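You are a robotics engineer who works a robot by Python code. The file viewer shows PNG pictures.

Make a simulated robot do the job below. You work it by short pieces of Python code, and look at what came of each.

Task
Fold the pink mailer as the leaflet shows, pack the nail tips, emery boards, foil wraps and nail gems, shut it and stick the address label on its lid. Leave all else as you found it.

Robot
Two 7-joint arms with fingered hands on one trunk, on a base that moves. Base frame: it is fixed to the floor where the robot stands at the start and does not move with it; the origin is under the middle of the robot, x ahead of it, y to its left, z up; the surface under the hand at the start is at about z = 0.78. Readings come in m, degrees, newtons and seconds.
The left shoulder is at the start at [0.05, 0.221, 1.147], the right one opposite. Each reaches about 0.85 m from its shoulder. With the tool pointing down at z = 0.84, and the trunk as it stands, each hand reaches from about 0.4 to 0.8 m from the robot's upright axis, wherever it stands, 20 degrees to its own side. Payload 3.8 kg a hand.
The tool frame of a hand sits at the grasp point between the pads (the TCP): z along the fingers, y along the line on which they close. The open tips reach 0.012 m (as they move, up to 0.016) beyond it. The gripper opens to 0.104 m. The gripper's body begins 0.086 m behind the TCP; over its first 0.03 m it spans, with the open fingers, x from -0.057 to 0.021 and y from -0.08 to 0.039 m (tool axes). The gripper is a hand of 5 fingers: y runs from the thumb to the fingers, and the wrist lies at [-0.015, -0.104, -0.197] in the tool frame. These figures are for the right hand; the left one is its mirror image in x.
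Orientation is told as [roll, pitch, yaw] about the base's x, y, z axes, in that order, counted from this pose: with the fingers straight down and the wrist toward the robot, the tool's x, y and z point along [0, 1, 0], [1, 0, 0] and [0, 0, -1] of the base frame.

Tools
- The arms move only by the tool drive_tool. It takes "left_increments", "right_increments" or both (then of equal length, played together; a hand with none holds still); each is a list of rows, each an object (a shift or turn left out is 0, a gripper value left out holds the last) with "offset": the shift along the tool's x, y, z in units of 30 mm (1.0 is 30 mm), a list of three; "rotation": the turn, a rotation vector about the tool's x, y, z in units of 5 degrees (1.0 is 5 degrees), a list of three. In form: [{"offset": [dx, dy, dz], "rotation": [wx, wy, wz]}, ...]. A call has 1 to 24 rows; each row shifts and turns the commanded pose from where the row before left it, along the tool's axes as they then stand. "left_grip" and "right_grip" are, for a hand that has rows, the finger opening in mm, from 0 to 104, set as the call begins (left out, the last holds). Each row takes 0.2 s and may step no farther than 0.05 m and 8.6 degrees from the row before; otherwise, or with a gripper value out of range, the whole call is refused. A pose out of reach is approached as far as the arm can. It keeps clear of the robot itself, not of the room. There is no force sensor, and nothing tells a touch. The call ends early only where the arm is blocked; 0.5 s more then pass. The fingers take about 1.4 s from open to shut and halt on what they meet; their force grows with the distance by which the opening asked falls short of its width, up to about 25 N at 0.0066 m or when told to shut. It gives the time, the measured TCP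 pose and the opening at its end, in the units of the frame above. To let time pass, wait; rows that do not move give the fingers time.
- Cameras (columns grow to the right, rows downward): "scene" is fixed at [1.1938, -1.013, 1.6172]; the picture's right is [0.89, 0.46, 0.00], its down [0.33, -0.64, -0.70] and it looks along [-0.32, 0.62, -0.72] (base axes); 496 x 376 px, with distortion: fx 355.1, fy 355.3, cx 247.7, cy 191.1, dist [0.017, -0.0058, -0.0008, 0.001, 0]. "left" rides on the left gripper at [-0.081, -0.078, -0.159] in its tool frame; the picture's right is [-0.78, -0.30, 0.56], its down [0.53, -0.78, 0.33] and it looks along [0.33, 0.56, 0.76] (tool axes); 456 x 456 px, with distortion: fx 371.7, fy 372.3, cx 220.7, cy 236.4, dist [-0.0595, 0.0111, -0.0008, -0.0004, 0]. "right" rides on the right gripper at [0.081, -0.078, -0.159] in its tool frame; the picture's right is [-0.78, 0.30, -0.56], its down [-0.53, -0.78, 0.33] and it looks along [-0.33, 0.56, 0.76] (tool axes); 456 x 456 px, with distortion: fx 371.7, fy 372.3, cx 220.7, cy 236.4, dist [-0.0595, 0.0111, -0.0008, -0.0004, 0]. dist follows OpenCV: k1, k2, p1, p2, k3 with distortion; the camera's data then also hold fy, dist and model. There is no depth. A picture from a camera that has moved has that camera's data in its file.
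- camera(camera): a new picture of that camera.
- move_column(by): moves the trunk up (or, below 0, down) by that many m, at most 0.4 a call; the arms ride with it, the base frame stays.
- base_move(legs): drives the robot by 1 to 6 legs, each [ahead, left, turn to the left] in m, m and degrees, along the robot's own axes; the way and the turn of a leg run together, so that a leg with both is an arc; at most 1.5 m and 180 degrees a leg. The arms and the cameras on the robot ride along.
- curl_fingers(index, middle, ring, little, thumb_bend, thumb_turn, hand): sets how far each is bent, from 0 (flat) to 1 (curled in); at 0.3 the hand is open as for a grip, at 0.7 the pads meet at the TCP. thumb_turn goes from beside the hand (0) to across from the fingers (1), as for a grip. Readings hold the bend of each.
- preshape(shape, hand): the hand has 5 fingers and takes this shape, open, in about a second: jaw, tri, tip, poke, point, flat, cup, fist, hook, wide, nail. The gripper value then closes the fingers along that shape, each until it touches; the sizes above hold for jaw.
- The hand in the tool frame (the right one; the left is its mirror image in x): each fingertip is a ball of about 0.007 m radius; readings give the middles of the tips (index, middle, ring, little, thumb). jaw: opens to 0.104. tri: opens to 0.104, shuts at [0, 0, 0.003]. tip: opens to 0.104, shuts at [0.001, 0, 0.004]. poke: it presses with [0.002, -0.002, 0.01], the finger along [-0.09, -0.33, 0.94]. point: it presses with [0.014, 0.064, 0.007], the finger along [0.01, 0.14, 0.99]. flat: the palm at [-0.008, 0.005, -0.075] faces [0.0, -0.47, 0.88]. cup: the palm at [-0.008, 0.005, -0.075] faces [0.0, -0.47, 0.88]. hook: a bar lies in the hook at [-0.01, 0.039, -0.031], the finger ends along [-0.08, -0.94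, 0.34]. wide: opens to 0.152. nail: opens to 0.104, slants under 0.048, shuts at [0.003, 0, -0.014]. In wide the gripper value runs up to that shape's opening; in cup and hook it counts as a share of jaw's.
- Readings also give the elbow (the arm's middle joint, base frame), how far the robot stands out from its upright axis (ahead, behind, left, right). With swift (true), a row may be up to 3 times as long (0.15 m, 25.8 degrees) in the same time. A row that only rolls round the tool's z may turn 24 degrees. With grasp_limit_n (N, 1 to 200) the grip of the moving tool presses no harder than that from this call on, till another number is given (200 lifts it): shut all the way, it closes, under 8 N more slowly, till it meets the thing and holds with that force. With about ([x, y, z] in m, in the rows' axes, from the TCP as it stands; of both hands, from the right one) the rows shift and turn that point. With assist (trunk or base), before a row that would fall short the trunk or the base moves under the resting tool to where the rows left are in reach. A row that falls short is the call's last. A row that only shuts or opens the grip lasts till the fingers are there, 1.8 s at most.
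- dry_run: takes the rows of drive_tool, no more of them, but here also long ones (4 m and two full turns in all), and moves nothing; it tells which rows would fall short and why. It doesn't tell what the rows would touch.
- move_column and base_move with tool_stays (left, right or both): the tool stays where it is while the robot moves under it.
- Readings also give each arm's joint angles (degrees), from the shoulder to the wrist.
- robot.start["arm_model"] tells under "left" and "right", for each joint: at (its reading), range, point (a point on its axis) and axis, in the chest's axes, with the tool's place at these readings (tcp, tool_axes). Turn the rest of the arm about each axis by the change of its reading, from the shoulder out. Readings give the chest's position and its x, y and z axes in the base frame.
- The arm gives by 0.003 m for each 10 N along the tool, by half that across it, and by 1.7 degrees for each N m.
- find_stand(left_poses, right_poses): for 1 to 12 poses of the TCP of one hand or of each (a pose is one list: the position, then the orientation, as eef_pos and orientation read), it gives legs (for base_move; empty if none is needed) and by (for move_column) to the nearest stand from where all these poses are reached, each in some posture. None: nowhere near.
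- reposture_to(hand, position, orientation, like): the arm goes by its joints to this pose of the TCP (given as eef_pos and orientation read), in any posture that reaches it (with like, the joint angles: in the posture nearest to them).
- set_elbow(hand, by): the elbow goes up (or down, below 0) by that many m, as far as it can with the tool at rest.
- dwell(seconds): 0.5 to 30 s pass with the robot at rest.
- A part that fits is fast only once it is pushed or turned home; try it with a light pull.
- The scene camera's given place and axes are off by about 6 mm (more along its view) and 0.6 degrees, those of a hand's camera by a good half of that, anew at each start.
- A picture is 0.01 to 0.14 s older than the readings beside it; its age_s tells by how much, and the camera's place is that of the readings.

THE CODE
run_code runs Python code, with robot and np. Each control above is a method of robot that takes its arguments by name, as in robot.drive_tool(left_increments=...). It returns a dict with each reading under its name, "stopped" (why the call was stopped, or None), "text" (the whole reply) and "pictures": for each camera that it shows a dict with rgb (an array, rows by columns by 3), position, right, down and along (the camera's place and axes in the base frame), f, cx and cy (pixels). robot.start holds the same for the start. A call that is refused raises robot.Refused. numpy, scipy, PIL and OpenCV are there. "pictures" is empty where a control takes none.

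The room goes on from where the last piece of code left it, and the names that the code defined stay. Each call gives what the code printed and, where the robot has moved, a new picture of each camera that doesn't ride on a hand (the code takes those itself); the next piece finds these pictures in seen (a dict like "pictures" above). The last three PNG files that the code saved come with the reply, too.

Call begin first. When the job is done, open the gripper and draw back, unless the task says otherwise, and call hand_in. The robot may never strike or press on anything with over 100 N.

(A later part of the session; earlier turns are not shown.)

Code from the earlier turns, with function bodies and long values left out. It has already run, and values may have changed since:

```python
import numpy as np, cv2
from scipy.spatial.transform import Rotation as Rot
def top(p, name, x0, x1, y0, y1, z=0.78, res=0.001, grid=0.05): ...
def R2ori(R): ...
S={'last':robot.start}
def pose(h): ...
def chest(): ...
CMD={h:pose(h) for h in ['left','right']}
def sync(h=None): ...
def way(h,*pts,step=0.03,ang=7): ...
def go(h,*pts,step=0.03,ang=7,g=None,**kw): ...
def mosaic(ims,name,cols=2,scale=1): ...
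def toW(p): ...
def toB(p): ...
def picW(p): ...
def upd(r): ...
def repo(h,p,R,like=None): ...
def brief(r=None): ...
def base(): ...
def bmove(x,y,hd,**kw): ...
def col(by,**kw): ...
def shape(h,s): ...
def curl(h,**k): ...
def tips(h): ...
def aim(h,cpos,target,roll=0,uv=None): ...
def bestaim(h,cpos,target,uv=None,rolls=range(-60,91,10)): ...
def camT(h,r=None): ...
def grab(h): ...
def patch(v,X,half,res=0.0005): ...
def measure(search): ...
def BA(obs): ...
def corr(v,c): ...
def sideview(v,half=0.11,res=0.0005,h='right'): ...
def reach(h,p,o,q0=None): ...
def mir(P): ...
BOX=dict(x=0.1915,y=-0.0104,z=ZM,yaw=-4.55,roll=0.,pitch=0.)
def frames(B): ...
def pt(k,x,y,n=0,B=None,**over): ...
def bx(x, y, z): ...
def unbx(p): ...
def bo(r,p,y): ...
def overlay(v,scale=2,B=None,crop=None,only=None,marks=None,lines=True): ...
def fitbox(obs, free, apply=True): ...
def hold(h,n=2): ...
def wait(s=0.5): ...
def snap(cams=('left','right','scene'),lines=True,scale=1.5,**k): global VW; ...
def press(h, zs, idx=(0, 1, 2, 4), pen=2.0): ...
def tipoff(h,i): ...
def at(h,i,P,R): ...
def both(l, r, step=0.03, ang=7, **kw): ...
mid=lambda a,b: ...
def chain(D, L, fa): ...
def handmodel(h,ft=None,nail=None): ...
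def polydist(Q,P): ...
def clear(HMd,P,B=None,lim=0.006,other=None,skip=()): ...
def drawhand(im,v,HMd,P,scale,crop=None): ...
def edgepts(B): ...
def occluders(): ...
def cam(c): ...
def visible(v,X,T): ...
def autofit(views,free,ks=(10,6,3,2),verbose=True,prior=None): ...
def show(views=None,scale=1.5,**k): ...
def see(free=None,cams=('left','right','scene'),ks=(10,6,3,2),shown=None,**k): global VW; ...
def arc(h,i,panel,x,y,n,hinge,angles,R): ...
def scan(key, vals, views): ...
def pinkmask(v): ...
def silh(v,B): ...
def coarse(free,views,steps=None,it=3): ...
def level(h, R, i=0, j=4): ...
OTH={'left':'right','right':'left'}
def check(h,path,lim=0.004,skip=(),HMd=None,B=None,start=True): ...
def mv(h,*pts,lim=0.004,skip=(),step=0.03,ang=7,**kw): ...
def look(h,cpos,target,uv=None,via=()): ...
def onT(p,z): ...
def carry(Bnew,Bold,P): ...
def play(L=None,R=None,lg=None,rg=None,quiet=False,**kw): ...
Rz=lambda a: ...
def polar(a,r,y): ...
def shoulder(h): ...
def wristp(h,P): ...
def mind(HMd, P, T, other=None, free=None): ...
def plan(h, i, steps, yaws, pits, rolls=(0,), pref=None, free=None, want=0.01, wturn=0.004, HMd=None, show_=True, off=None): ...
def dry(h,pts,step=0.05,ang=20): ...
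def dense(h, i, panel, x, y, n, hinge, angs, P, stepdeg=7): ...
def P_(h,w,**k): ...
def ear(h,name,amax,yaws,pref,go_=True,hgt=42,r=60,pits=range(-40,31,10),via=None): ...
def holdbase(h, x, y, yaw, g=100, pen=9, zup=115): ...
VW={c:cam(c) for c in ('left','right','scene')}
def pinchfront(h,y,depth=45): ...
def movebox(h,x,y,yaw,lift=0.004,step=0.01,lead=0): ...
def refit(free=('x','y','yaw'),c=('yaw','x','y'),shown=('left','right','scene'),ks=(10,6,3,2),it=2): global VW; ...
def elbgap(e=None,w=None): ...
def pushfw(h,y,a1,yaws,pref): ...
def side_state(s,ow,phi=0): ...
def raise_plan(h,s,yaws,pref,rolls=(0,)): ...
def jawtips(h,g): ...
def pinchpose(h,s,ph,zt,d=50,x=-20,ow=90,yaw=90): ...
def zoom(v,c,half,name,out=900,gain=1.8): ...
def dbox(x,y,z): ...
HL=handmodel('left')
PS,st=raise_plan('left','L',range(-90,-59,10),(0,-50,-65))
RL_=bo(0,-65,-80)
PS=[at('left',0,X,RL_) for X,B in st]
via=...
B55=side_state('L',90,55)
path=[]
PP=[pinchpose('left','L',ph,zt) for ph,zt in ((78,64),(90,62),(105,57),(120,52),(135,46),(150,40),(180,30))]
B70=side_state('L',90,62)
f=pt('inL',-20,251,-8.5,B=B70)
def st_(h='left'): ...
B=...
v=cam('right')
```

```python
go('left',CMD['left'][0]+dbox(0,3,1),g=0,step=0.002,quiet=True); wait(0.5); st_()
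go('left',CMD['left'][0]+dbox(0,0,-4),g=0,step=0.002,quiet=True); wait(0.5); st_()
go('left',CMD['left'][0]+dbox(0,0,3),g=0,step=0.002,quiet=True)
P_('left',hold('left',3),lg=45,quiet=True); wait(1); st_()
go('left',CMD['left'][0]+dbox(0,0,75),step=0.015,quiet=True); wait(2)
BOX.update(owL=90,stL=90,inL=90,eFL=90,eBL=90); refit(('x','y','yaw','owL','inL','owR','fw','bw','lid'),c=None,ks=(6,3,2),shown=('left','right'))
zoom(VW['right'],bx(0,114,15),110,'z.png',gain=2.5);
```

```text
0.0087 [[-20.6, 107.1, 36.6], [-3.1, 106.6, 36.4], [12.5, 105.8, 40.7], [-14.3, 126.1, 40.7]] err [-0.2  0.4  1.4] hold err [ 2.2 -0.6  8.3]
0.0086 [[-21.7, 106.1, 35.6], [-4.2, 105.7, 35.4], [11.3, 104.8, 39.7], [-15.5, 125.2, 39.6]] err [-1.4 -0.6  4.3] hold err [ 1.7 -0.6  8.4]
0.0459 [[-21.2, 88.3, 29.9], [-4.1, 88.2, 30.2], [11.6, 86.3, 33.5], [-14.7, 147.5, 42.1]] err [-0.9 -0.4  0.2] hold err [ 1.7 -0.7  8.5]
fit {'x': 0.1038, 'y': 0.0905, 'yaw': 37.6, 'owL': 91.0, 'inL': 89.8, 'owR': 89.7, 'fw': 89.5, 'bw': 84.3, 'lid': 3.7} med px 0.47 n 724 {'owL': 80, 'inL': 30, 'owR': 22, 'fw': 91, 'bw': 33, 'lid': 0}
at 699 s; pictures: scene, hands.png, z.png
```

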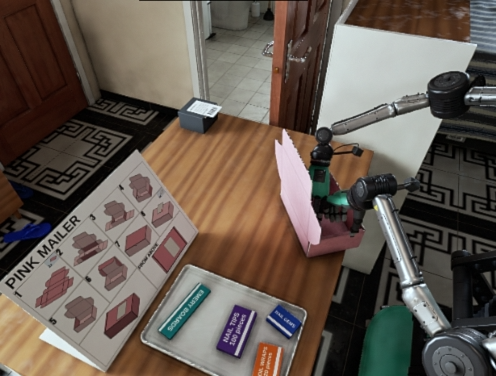

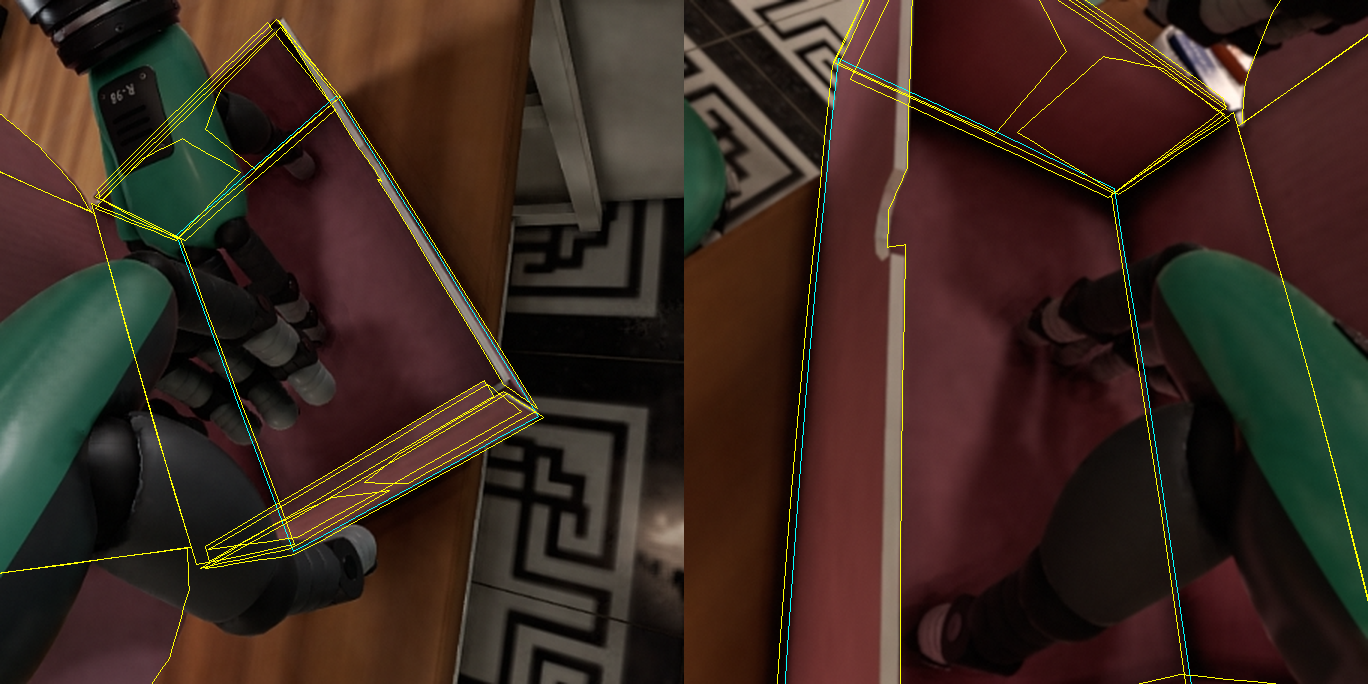

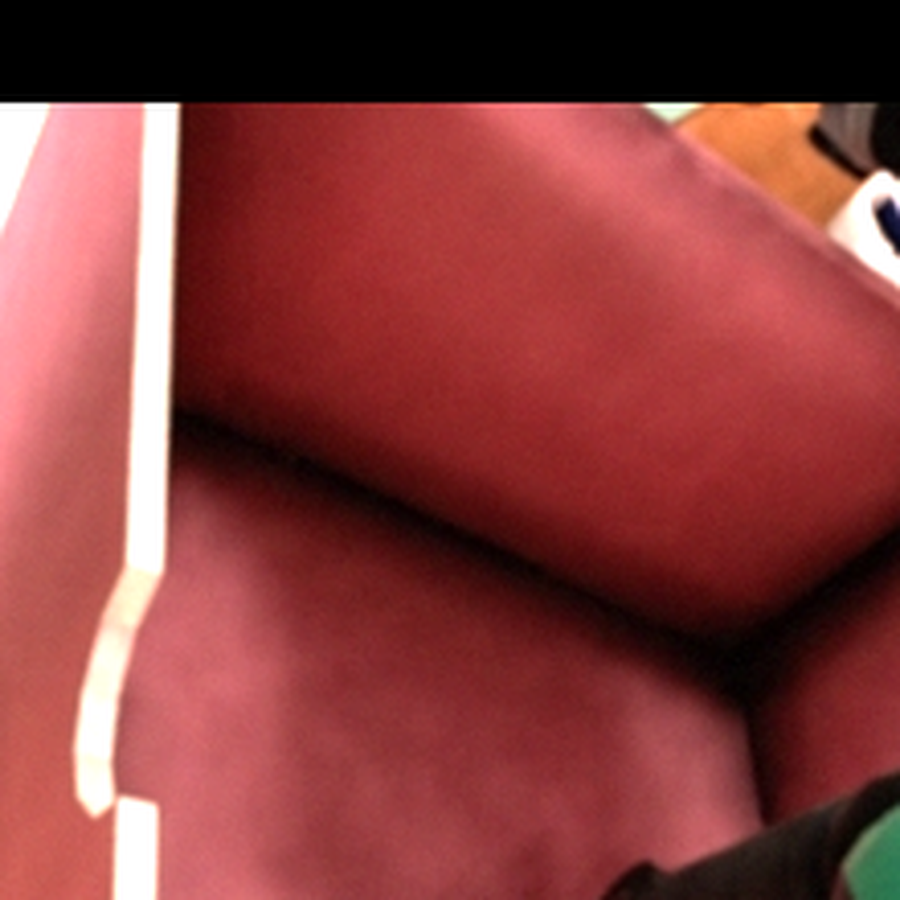

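```python
mv('left',CMD['left'][0]+dbox(-10,60,30),quiet=True); mv('left',(bx(0,260,150),bo(0,-20,-90)),quiet=True)
shape('left','point'); wait(0.5); HL=handmodel('left')
def flap_plan(h,s,seq,yaws,pref,xf=208,r=45,pits=range(-60,11,10)):
    g=1 if s=='L' else -1; st=[]
    for a,L in seq:
        B=dict(BOX,lid=L,**{'fl'+s:a}); X=pt('fl'+s,xf,g*(109+r),-9,B=B); B['fl'+s]=max(a,BOX['fl'+s]); st.append((X,B))
    return plan(h,0,st,yaws,pits,pref=pref,free={'i3':('fl'+s,),'i2':('fl'+s,)}),st
BOX['flL']=2
seq=[(-15,BOX['lid']),(2,BOX['lid']),(10,10),(20,17),(40,24),(60,22),(80,16),(100,10),(115,5),(127,2)]
PF,st=flap_plan('left','L',seq,range(-130,-39,10),(0,-25,-85))
dyl=dbox(0,1000,0); via=[(PF[0][0]+dyl*0.06,PF[0][1]),PF[0]]; print(check('left',via)); dry('left',via+PF[1:])
```

```text
(0, -50, -90) 15.4 i1-flL; (0, -50, -90) 8.1 i1-flL; (0, -40, -90) 9.6 i1-flL; (0, -30, -90) 14.6 i1-flL; (0, -30, -90) 23.2 i1-flL; (0, -30, -90) 24.5 i1-flL; (0, -30, -90) 22.9 i1-flL; (0, -30, -90) 20.7 i1-flL; (0, -30, -90) 19.1 i1-flL; (0, -30, -90) 17.5 i1-flL
{}
dry: every row is in reach
at 708 s; pictures: scene
```

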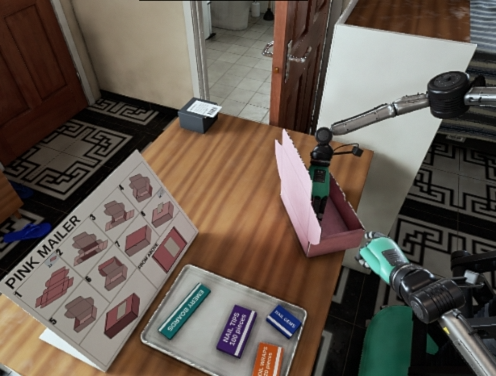

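```python
import inspect
print(BOX)
for h in ('left','right'): print(h, pose(h))
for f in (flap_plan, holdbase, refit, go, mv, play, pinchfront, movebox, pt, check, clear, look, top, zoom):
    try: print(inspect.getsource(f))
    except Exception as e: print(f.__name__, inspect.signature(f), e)
import os; print(os.getcwd(), sorted(os.listdir('.')))
```

```text
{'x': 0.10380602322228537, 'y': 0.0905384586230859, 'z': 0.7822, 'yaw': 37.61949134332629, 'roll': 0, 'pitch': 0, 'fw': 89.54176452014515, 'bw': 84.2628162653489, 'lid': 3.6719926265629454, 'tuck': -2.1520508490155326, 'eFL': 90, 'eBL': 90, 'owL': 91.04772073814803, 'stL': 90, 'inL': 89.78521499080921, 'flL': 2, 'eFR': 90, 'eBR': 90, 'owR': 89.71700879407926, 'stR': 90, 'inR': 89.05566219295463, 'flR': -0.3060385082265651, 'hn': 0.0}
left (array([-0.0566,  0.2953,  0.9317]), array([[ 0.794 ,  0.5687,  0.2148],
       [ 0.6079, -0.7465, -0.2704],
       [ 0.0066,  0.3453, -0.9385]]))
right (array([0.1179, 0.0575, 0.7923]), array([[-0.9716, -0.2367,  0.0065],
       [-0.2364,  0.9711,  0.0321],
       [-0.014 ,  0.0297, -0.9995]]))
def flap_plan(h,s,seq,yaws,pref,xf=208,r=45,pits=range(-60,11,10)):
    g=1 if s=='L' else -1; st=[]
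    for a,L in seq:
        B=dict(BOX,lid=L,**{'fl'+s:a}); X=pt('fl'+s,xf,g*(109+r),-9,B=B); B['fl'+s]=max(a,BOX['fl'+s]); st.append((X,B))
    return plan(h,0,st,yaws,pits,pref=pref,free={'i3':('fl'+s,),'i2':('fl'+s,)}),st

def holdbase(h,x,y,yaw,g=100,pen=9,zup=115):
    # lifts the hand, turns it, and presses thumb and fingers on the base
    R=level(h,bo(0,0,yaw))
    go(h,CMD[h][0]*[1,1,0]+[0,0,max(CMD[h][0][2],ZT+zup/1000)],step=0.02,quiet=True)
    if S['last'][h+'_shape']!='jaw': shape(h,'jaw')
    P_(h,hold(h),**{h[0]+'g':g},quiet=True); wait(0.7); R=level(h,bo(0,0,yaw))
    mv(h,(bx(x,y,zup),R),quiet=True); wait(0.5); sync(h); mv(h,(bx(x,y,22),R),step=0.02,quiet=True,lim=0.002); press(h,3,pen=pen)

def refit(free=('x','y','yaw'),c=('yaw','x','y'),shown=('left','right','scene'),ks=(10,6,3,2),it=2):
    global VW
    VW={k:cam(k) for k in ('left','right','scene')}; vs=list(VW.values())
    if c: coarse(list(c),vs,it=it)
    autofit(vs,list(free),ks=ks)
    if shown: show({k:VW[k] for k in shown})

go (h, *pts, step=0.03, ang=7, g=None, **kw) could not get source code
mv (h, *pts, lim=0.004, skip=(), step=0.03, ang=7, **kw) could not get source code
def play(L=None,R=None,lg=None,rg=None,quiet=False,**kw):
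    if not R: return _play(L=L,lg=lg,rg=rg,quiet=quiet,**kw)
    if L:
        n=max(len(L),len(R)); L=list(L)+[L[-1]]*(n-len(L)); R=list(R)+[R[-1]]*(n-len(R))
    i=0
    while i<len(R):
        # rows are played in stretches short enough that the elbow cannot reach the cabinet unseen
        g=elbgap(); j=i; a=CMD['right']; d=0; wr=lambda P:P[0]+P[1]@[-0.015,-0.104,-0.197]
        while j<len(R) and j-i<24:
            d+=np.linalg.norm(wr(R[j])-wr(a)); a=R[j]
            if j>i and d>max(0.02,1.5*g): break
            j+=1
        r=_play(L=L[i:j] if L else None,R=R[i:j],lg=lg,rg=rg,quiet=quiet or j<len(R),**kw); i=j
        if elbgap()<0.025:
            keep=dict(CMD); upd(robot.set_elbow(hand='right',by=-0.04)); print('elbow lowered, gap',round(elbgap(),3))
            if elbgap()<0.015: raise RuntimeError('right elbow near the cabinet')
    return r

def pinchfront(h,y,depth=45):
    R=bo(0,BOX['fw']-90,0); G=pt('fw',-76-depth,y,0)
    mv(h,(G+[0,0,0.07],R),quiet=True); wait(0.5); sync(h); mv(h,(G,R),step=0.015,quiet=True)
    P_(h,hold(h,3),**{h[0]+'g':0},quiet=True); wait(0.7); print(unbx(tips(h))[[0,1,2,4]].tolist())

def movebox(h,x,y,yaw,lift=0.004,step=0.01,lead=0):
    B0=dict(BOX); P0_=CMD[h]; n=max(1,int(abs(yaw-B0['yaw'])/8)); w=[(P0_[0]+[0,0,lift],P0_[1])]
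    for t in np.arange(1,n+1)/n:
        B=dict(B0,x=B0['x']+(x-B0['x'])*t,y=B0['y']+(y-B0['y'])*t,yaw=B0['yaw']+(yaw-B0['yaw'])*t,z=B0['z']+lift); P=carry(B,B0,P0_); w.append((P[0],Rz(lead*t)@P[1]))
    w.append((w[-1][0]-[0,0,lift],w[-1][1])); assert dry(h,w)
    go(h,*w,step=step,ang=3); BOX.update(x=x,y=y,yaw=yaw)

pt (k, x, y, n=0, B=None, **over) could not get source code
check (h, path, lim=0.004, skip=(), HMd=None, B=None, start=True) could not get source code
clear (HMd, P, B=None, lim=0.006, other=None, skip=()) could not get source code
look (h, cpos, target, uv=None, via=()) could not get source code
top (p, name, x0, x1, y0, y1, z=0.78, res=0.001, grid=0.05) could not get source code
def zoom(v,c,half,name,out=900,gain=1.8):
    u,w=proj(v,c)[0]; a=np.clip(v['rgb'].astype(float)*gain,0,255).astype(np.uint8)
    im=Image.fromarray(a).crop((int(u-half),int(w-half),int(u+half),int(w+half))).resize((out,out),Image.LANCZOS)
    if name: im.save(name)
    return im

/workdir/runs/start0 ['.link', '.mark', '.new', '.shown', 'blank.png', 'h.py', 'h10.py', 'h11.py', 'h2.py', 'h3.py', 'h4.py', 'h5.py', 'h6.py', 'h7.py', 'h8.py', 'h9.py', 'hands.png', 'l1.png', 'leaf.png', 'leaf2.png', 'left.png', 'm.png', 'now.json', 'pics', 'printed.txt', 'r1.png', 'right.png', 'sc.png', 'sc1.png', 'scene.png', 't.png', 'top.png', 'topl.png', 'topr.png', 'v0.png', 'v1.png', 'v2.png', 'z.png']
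at 708 s; pictures: none, as the robot has not moved
```

```python
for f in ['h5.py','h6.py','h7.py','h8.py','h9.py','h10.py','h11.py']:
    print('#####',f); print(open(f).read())
VW={k:cam(k) for k in ('left','right','scene')}; show(VW)
```

```text
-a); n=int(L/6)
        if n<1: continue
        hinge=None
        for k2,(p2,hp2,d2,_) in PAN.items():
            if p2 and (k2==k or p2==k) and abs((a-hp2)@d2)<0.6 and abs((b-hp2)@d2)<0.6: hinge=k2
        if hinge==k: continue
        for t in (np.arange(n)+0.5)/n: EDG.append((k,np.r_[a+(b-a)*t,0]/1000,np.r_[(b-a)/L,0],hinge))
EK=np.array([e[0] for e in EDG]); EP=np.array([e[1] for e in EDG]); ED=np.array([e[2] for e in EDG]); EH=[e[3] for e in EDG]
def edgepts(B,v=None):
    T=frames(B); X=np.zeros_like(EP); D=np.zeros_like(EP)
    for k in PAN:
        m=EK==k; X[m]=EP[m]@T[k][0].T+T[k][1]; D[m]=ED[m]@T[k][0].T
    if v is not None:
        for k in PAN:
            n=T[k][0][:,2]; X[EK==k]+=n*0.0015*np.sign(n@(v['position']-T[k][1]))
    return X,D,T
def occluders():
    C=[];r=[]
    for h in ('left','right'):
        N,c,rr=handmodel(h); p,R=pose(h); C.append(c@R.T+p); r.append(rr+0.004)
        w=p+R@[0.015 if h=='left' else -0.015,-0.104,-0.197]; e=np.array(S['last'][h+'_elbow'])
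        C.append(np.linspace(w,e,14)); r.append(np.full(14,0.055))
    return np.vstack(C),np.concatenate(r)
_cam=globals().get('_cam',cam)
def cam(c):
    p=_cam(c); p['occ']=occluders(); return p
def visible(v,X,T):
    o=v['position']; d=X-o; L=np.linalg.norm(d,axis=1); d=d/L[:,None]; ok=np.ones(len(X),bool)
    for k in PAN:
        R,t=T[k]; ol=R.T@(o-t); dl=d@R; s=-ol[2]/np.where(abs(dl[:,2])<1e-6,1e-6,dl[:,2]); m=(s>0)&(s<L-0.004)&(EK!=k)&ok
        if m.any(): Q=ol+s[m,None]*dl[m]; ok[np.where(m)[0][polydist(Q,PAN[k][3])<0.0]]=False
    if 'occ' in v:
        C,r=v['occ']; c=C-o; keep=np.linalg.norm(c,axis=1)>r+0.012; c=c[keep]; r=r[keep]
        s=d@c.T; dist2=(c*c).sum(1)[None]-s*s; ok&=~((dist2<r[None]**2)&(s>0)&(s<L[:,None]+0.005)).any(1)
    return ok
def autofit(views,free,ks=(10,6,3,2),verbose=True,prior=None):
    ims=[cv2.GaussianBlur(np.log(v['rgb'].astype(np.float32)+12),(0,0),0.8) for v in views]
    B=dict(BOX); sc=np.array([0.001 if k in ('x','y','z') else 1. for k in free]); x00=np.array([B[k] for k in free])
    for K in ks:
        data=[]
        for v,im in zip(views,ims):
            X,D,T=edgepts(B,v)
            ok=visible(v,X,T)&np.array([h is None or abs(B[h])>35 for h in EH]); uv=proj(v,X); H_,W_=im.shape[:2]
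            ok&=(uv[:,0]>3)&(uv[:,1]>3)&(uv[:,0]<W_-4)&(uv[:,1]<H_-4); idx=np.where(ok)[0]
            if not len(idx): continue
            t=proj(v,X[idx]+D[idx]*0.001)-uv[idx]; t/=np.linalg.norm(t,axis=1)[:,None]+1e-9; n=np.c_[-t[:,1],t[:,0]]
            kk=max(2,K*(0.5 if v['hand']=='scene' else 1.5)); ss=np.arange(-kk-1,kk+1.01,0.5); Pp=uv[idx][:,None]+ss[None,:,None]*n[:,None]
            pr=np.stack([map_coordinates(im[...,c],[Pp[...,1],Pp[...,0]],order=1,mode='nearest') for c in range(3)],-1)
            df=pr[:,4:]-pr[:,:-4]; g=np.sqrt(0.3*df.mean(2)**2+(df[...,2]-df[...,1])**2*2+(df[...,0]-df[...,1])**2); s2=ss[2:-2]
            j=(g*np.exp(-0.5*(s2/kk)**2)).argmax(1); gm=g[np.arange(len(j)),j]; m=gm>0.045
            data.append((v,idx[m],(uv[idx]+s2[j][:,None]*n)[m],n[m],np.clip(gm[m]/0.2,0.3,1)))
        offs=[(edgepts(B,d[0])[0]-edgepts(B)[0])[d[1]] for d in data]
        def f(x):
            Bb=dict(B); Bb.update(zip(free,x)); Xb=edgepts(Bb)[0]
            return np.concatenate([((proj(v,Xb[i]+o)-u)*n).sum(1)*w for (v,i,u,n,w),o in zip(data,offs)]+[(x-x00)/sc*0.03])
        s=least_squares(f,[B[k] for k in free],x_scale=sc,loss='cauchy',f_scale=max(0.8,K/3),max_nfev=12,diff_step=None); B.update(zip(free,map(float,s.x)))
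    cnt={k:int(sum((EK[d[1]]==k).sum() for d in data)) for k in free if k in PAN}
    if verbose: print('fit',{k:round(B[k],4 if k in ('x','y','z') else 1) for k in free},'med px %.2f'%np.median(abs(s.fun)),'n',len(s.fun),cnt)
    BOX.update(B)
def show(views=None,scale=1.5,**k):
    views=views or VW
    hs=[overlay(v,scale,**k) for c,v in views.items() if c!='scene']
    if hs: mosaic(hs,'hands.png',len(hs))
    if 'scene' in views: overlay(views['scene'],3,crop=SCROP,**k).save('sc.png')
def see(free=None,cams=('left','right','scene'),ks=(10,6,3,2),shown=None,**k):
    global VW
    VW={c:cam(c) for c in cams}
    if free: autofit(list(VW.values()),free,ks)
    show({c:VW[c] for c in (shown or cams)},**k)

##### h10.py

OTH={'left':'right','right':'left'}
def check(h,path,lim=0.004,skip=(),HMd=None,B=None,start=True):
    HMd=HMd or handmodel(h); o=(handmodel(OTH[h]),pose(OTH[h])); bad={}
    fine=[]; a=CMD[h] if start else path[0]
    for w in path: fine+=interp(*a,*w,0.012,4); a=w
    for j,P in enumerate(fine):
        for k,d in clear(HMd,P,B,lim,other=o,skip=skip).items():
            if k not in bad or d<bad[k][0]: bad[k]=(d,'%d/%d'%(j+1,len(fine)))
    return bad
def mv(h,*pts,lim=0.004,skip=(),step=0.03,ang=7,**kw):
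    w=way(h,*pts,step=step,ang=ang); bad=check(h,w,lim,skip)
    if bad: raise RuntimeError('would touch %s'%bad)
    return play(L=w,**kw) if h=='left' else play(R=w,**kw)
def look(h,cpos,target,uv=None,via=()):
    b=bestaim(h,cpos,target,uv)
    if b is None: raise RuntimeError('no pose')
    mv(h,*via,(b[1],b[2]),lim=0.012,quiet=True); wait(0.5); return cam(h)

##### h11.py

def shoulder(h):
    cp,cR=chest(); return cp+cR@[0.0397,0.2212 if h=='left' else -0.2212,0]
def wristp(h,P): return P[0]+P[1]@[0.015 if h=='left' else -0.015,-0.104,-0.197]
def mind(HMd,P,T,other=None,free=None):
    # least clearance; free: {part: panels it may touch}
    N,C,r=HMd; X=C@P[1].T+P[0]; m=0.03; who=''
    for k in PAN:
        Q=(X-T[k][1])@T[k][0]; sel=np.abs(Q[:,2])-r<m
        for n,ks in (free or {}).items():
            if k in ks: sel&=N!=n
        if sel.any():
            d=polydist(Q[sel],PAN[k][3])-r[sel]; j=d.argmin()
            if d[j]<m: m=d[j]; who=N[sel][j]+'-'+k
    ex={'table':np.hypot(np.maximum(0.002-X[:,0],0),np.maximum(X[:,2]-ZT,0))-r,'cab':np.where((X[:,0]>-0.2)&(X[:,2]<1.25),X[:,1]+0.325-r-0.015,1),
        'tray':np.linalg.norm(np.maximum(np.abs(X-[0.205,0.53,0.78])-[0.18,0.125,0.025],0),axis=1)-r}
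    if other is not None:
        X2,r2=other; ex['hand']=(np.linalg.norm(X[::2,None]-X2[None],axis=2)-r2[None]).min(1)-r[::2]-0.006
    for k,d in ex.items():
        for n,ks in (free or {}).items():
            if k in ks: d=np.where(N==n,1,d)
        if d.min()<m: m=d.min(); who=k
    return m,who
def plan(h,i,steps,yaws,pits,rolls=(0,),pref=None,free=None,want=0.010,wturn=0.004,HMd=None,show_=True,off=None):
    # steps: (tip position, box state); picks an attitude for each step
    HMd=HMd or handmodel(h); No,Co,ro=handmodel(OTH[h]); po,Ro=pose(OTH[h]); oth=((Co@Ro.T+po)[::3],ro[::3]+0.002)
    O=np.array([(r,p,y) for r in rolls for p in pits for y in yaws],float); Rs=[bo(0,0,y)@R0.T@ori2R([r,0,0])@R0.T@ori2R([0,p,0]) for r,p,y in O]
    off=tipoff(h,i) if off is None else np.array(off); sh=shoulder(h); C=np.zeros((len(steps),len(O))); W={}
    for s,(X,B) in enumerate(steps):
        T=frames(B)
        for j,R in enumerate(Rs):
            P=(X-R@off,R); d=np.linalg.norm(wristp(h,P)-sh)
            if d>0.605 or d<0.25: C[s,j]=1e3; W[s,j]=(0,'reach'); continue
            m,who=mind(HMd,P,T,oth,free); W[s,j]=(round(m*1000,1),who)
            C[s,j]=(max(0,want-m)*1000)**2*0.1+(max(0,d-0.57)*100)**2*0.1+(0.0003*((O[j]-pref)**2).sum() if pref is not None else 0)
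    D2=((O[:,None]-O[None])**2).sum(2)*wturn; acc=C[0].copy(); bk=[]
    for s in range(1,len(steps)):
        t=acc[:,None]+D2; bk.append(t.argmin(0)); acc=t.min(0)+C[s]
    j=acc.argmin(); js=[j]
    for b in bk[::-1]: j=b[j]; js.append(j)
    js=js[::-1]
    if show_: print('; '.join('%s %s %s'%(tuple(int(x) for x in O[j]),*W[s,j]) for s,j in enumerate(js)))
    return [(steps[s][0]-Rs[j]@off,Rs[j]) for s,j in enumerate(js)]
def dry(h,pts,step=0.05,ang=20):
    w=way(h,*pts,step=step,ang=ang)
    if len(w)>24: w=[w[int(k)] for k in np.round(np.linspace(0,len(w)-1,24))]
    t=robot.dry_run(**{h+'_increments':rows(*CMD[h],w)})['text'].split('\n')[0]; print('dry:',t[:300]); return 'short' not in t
at 710 s; pictures: hands.png, sc.png
```

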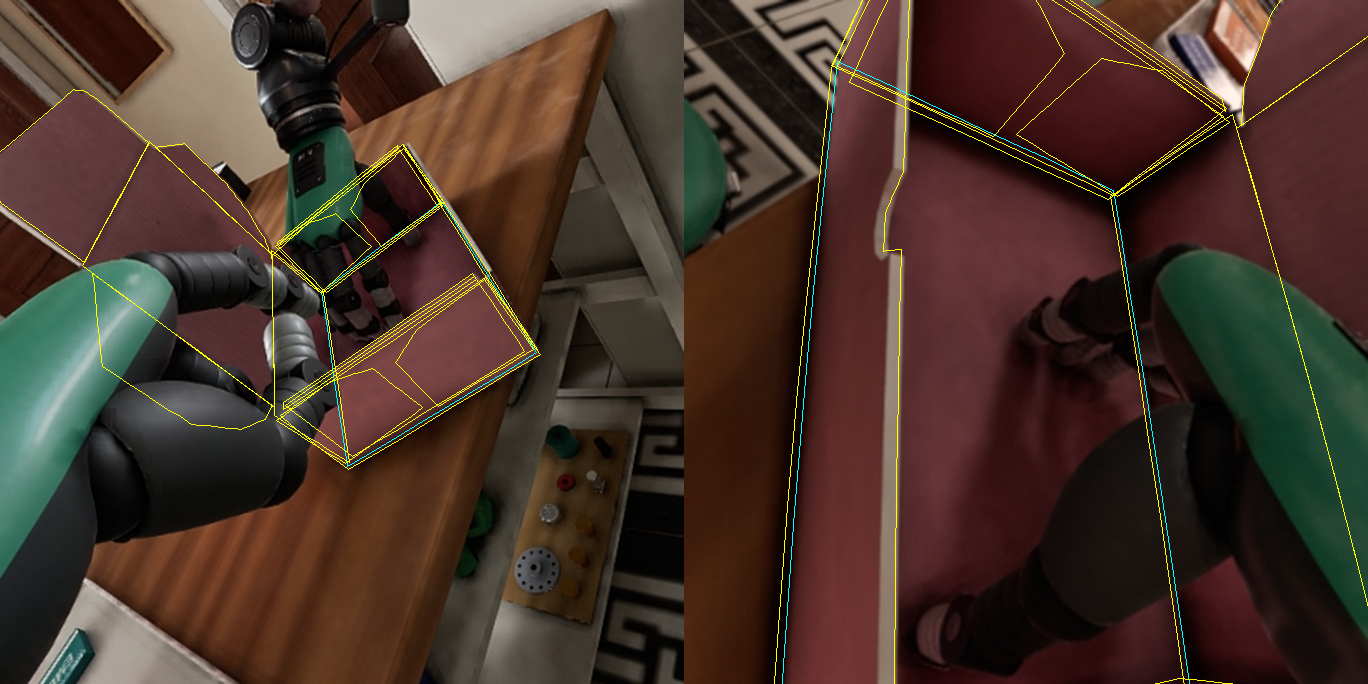

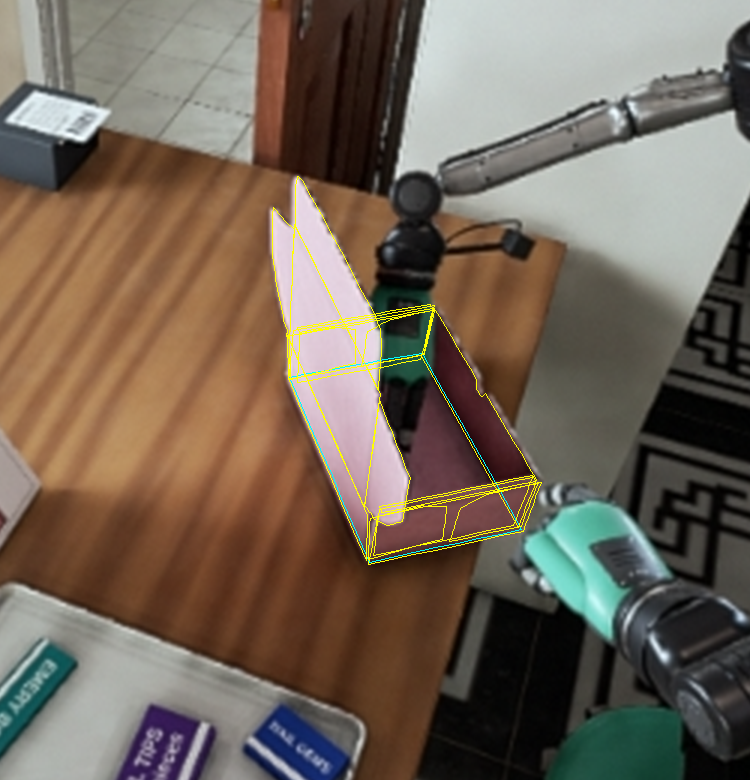

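View /workdir/runs/start0/leaf.png

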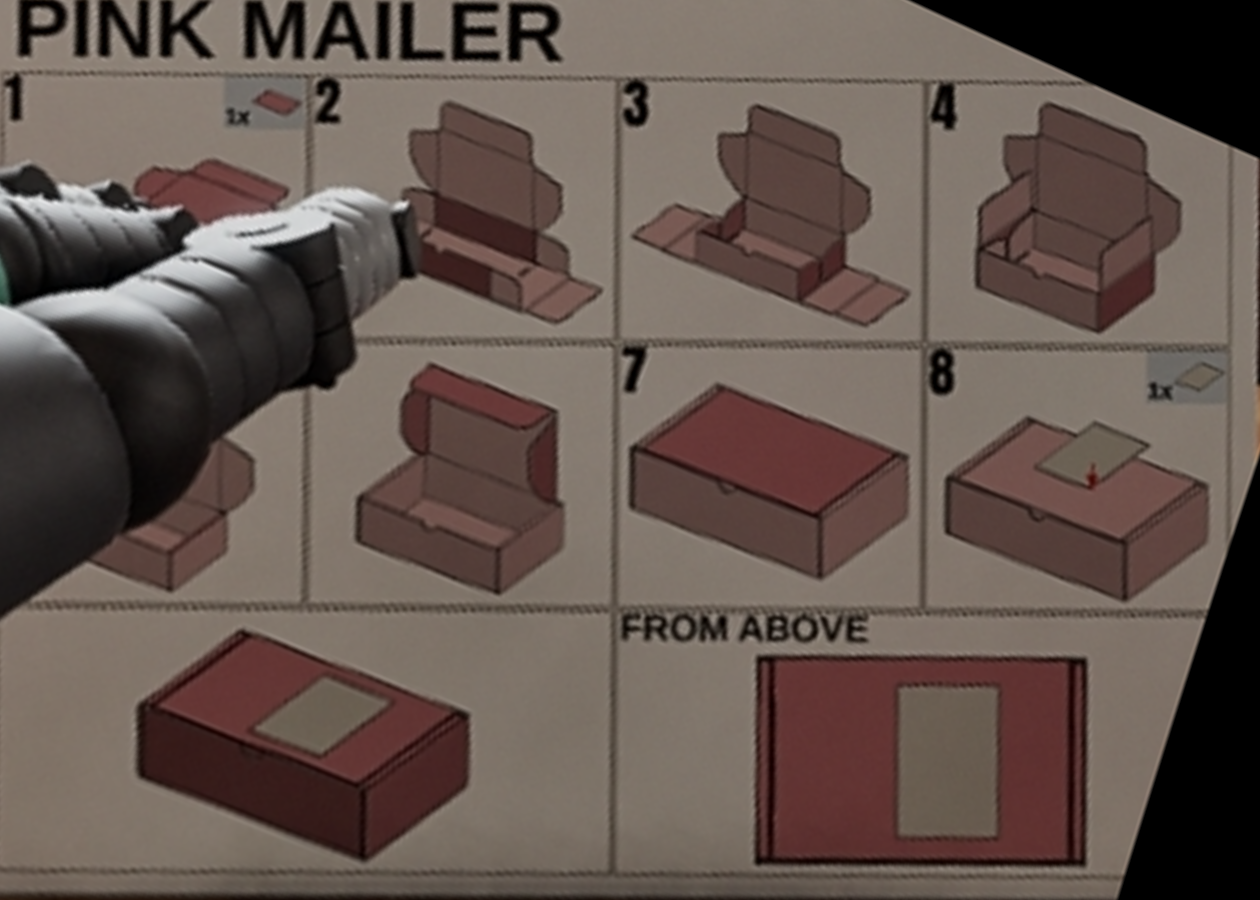

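View /workdir/runs/start0/leaf2.png

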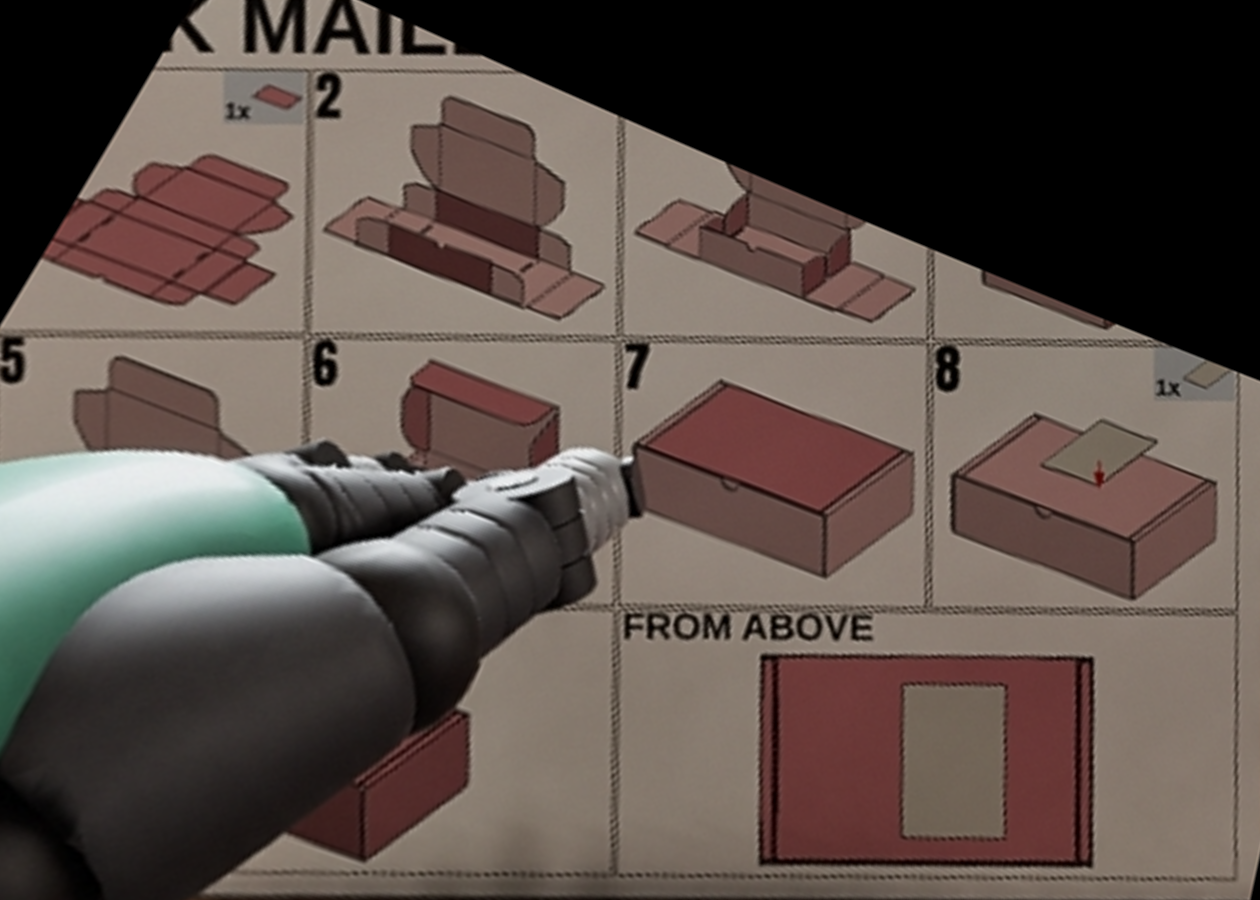

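```python
print(len(PF),[unbx(p[0]).tolist() for p in PF]); print([np.round(R2ori(p[1])).tolist() for p in PF])
mv('left',*via); wait(0.5)
go('left',*PF[1:5],step=0.008); wait(0.5)
BOX.update(lid=20,flL=40)
refit(free=('x','y','yaw','bw','lid','flL','tuck'),c=('lid','flL'))
print(unbx(tips('left')[0]))
```

```text
10 [[119.9, 191.0, 83.8], [107.0, 195.2, 84.2], [94.2, 203.5, 92.3], [79.3, 209.2, 99.0], [58.3, 204.1, 91.6], [48.1, 194.1, 89.4], [45.0, 180.5, 92.9], [47.4, 164.9, 97.9], [53.7, 153.0, 102.0], [60.0, 144.0, 104.0]]
[[0.0, -50.0, -52.0], [0.0, -50.0, -52.0], [-0.0, -40.0, -52.0], [-0.0, -30.0, -52.0], [-0.0, -30.0, -52.0], [-0.0, -30.0, -52.0], [-0.0, -30.0, -52.0], [-0.0, -30.0, -52.0], [-0.0, -30.0, -52.0], [-0.0, -30.0, -52.0]]
left at [0.081  0.3172 0.8664] err mm [-1.3  2.2  1.9] deg 0.3 open 0.0001
left at [0.0262 0.288  0.8738] err mm [0.8 0.3 1.5] deg 0.5 open 0.0961
fit {'x': 0.1028, 'y': 0.0929, 'yaw': 37.3, 'bw': 90.8, 'lid': 13.7, 'flL': 39.6, 'tuck': 4.5} med px 0.51 n 785 {'bw': 22, 'lid': 35, 'flL': 63, 'tuck': 63}
[ 43.7 146.5 123.5]
at 718 s; pictures: scene, hands.png, sc.png
```

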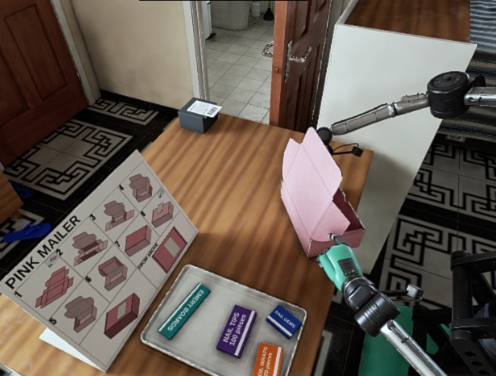

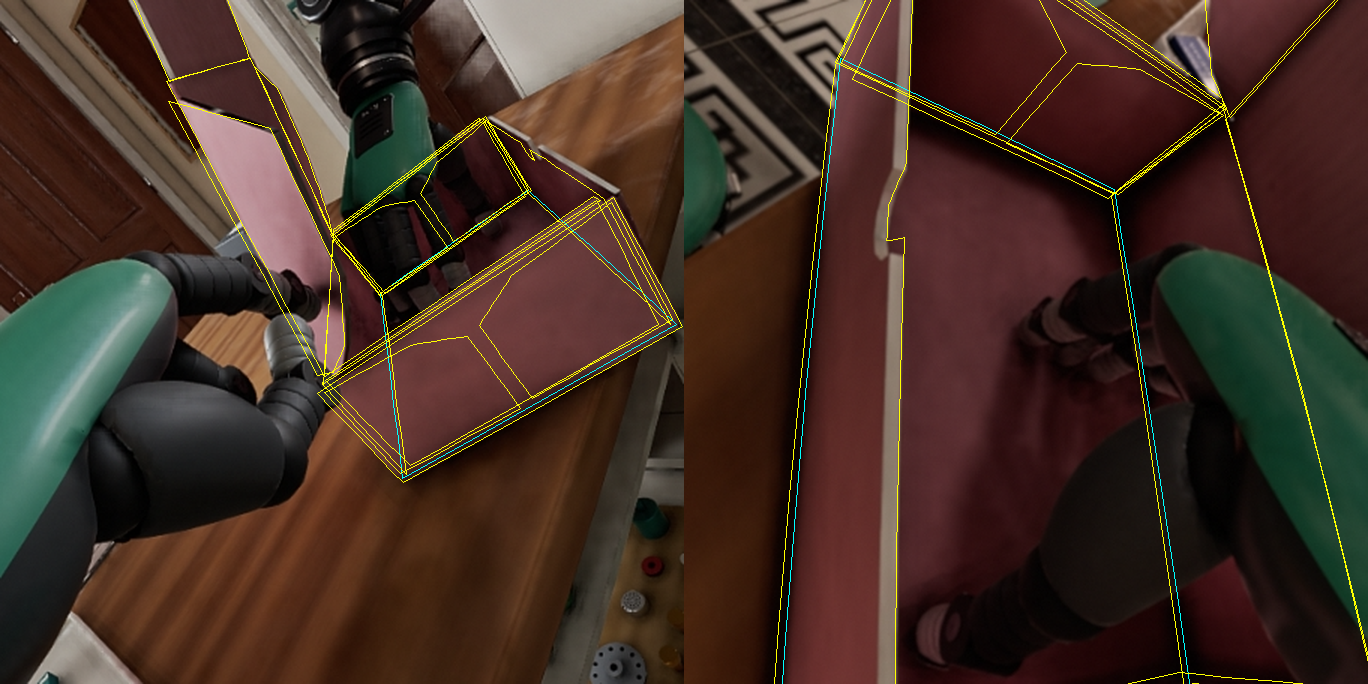

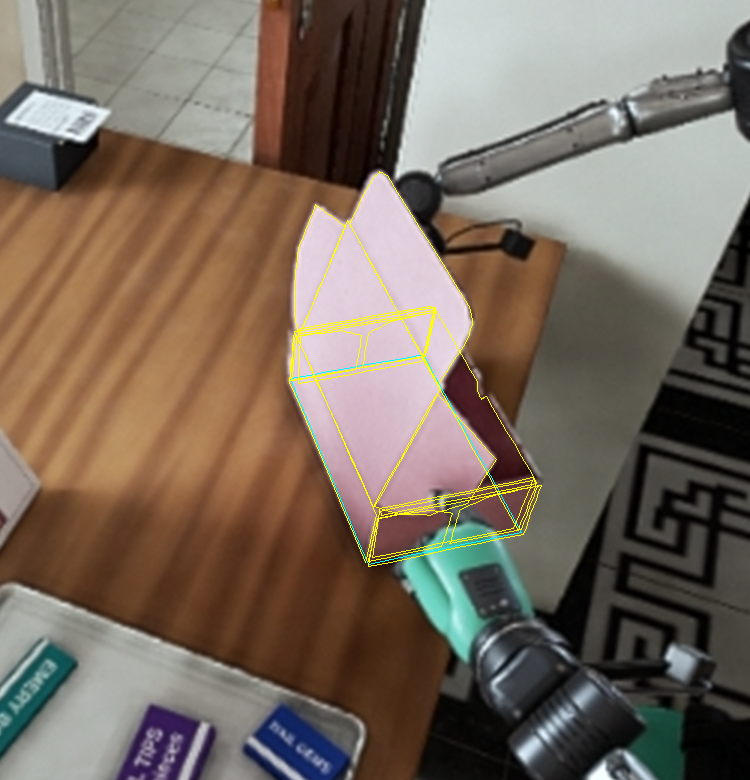

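```python
go('left',*PF[5:8],step=0.008); wait(0.5)
BOX.update(lid=8,flL=100,bw=88)
refit(free=('x','y','yaw','bw','lid','flL','tuck'),c=('lid','flL'))
print(unbx(tips('left')[0]))
def onpanel(k,P,B=None):
    R,t=frames(B or BOX)[k]; return np.round((np.array(P)-t)@R*1000,1)
print(onpanel('flL',tips('left')[0]))
```

```text
left at [0.0407 0.2488 0.8794] err mm [ 0.  -1.3  0.8] deg 0.4 open 0.0958
fit {'x': 0.1032, 'y': 0.0923, 'yaw': 37.5, 'bw': 91.8, 'lid': 0.7, 'flL': 103.0, 'tuck': 1.9} med px 0.52 n 788 {'bw': 15, 'lid': 40, 'flL': 60, 'tuck': 91}
[ 31.  107.2 130.6]
[207.5 149.   -7.4]
at 723 s; pictures: scene, hands.png, sc.png
```

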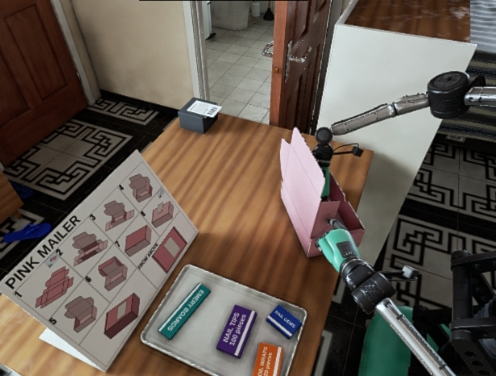

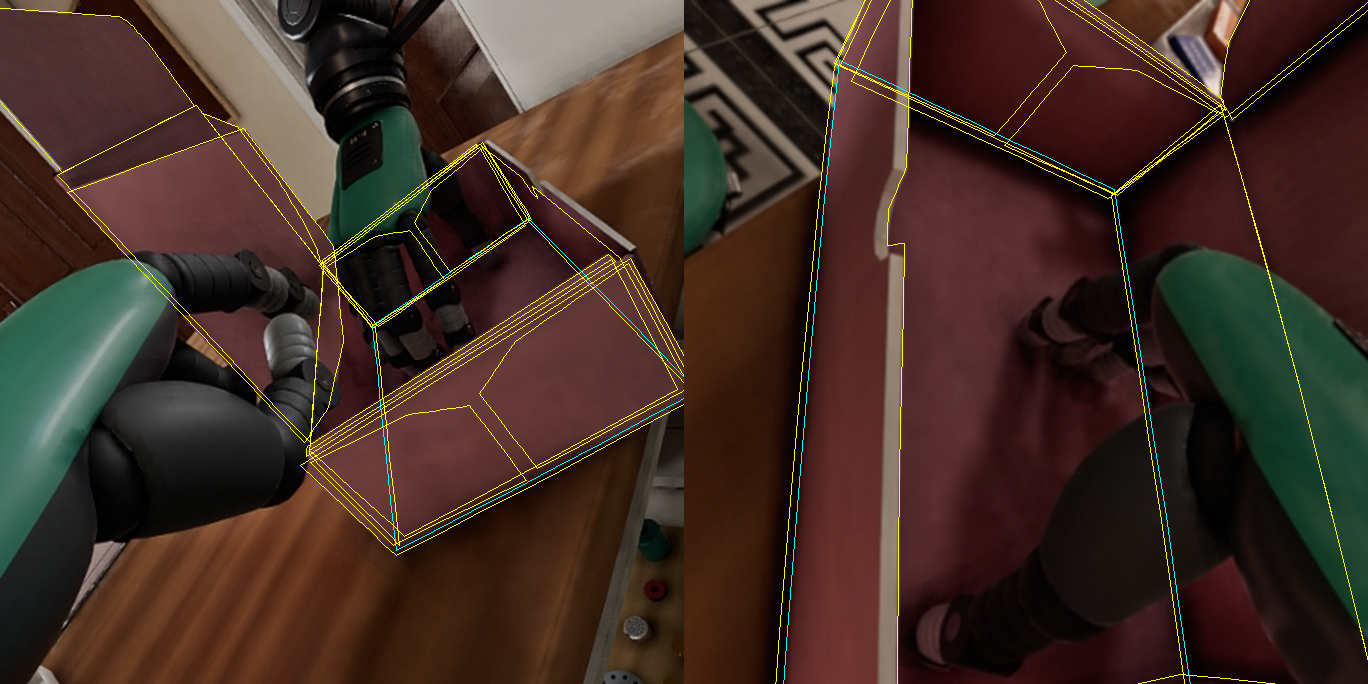

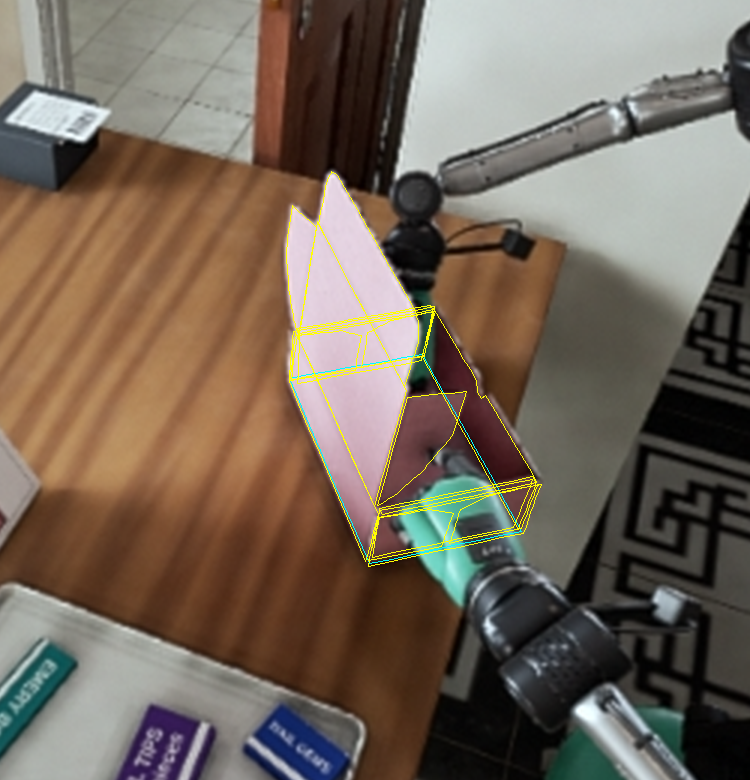

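```python
Rl=CMD['left'][1]
w=[at('left',0,pt('flL',207.5,150,-7.5,flL=a,lid=L,bw=b),Rl) for a,L,b in ((115,-1,90),(127,-3,88))]
print([unbx(p[0]) for p in w], check('left',w,B=dict(BOX,flL=127,lid=-3,bw=88),start=False))
go('left',*w,step=0.008); wait(0.5)
BOX.update(lid=-3,flL=127,bw=88)
refit(free=('x','y','yaw','bw','lid','flL','tuck'),c=('lid','flL'))
print(onpanel('flL',tips('left')[0]))
```

```text
[array([ 51.5, 153.4, 101.3]), array([ 61.3, 145.2, 103.6])] {'i3-flL': (-1.0, '3/3'), 'i2-flL': (2.7, '3/3')}
left at [0.0613 0.2441 0.885 ] err mm [-2.1 -0.7  0.7] deg 0.5 open 0.0958
fit {'x': 0.1034, 'y': 0.0925, 'yaw': 37.5, 'bw': 90.3, 'lid': -5.0, 'flL': 125.0, 'tuck': 0.9} med px 0.53 n 808 {'bw': 23, 'lid': 17, 'flL': 63, 'tuck': 83}
[208.5 148.2  -8.1]
at 727 s; pictures: scene, hands.png, sc.png
```

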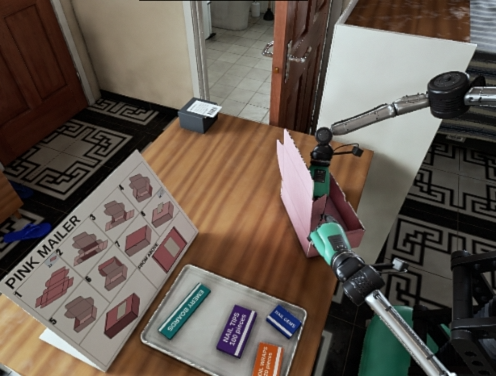

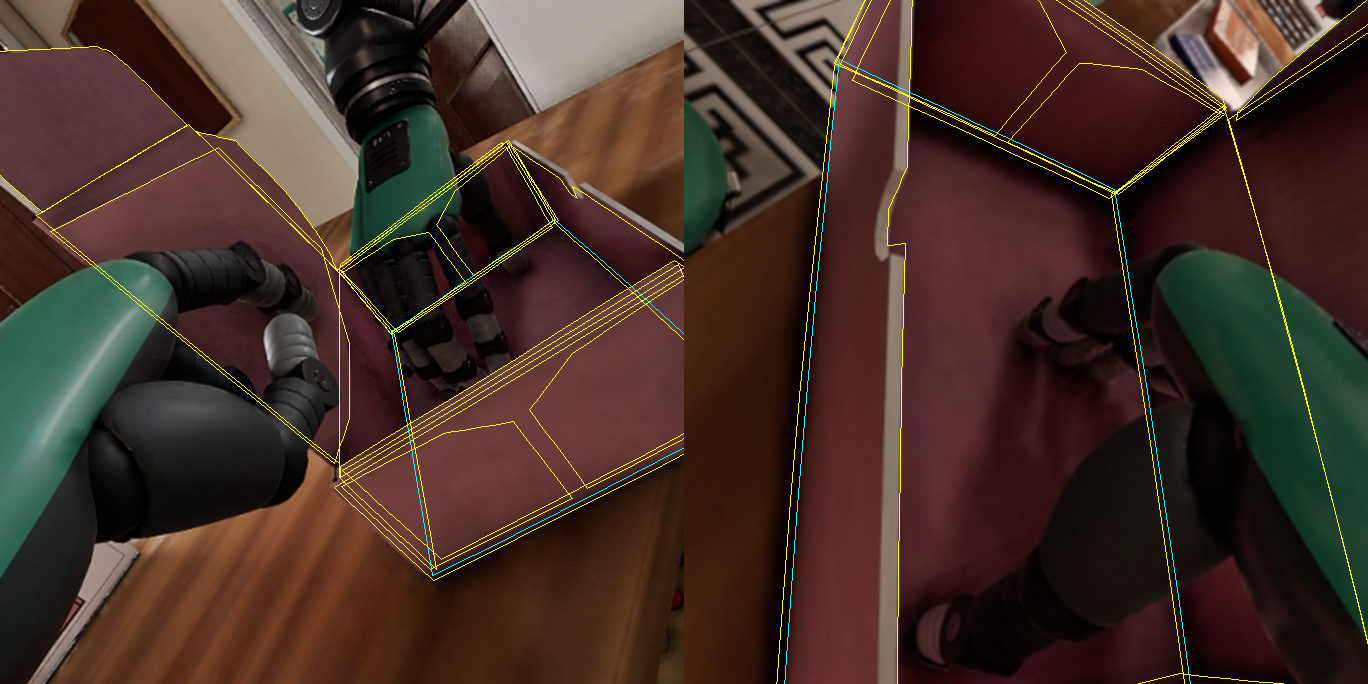

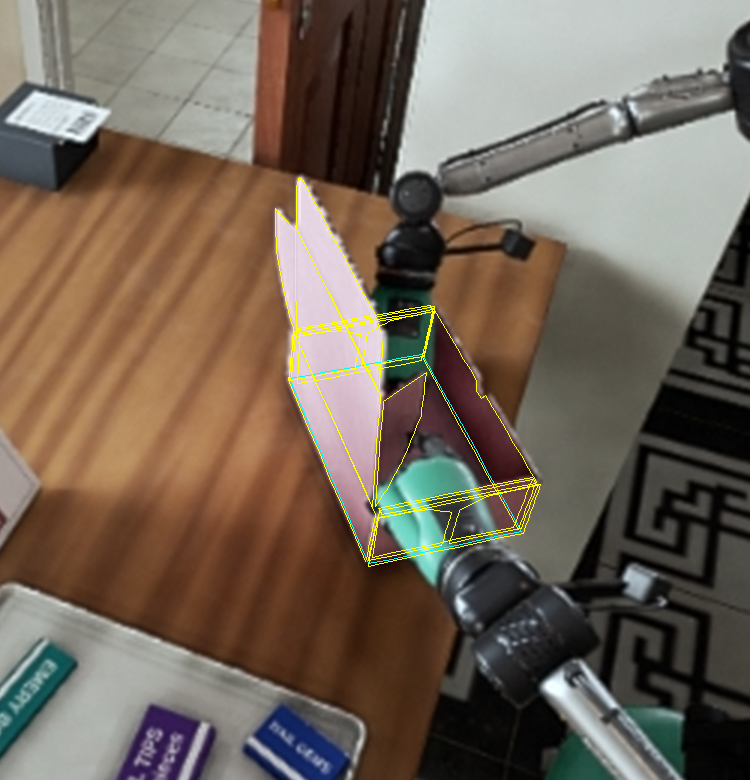

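```python
w=[at('left',0,pt('flL',207.5,150,-7.5,flL=a,lid=L,bw=b),Rl) for a,L,b in ((110,-2,90),(95,0,90),(80,0,90),(65,0,90))]
go('left',*w,step=0.008); wait(0.7)
BOX.update(lid=0,flL=87,bw=88)
refit(free=('x','y','yaw','bw','lid','flL','tuck'),c=('lid','flL'))
print(onpanel('flL',tips('left')[0]))
```

```text
left at [0.0338 0.2733 0.8823] err mm [-1.3 -1.1  0.9] deg 0.5 open 0.0
fit {'x': 0.1032, 'y': 0.0925, 'yaw': 37.5, 'bw': 89.2, 'lid': 1.1, 'flL': 96.2, 'tuck': -2.3} med px 0.53 n 838 {'bw': 30, 'lid': 41, 'flL': 69, 'tuck': 95}
[208.3 142.3 -25.6]
at 732 s; pictures: scene, hands.png, sc.png
```

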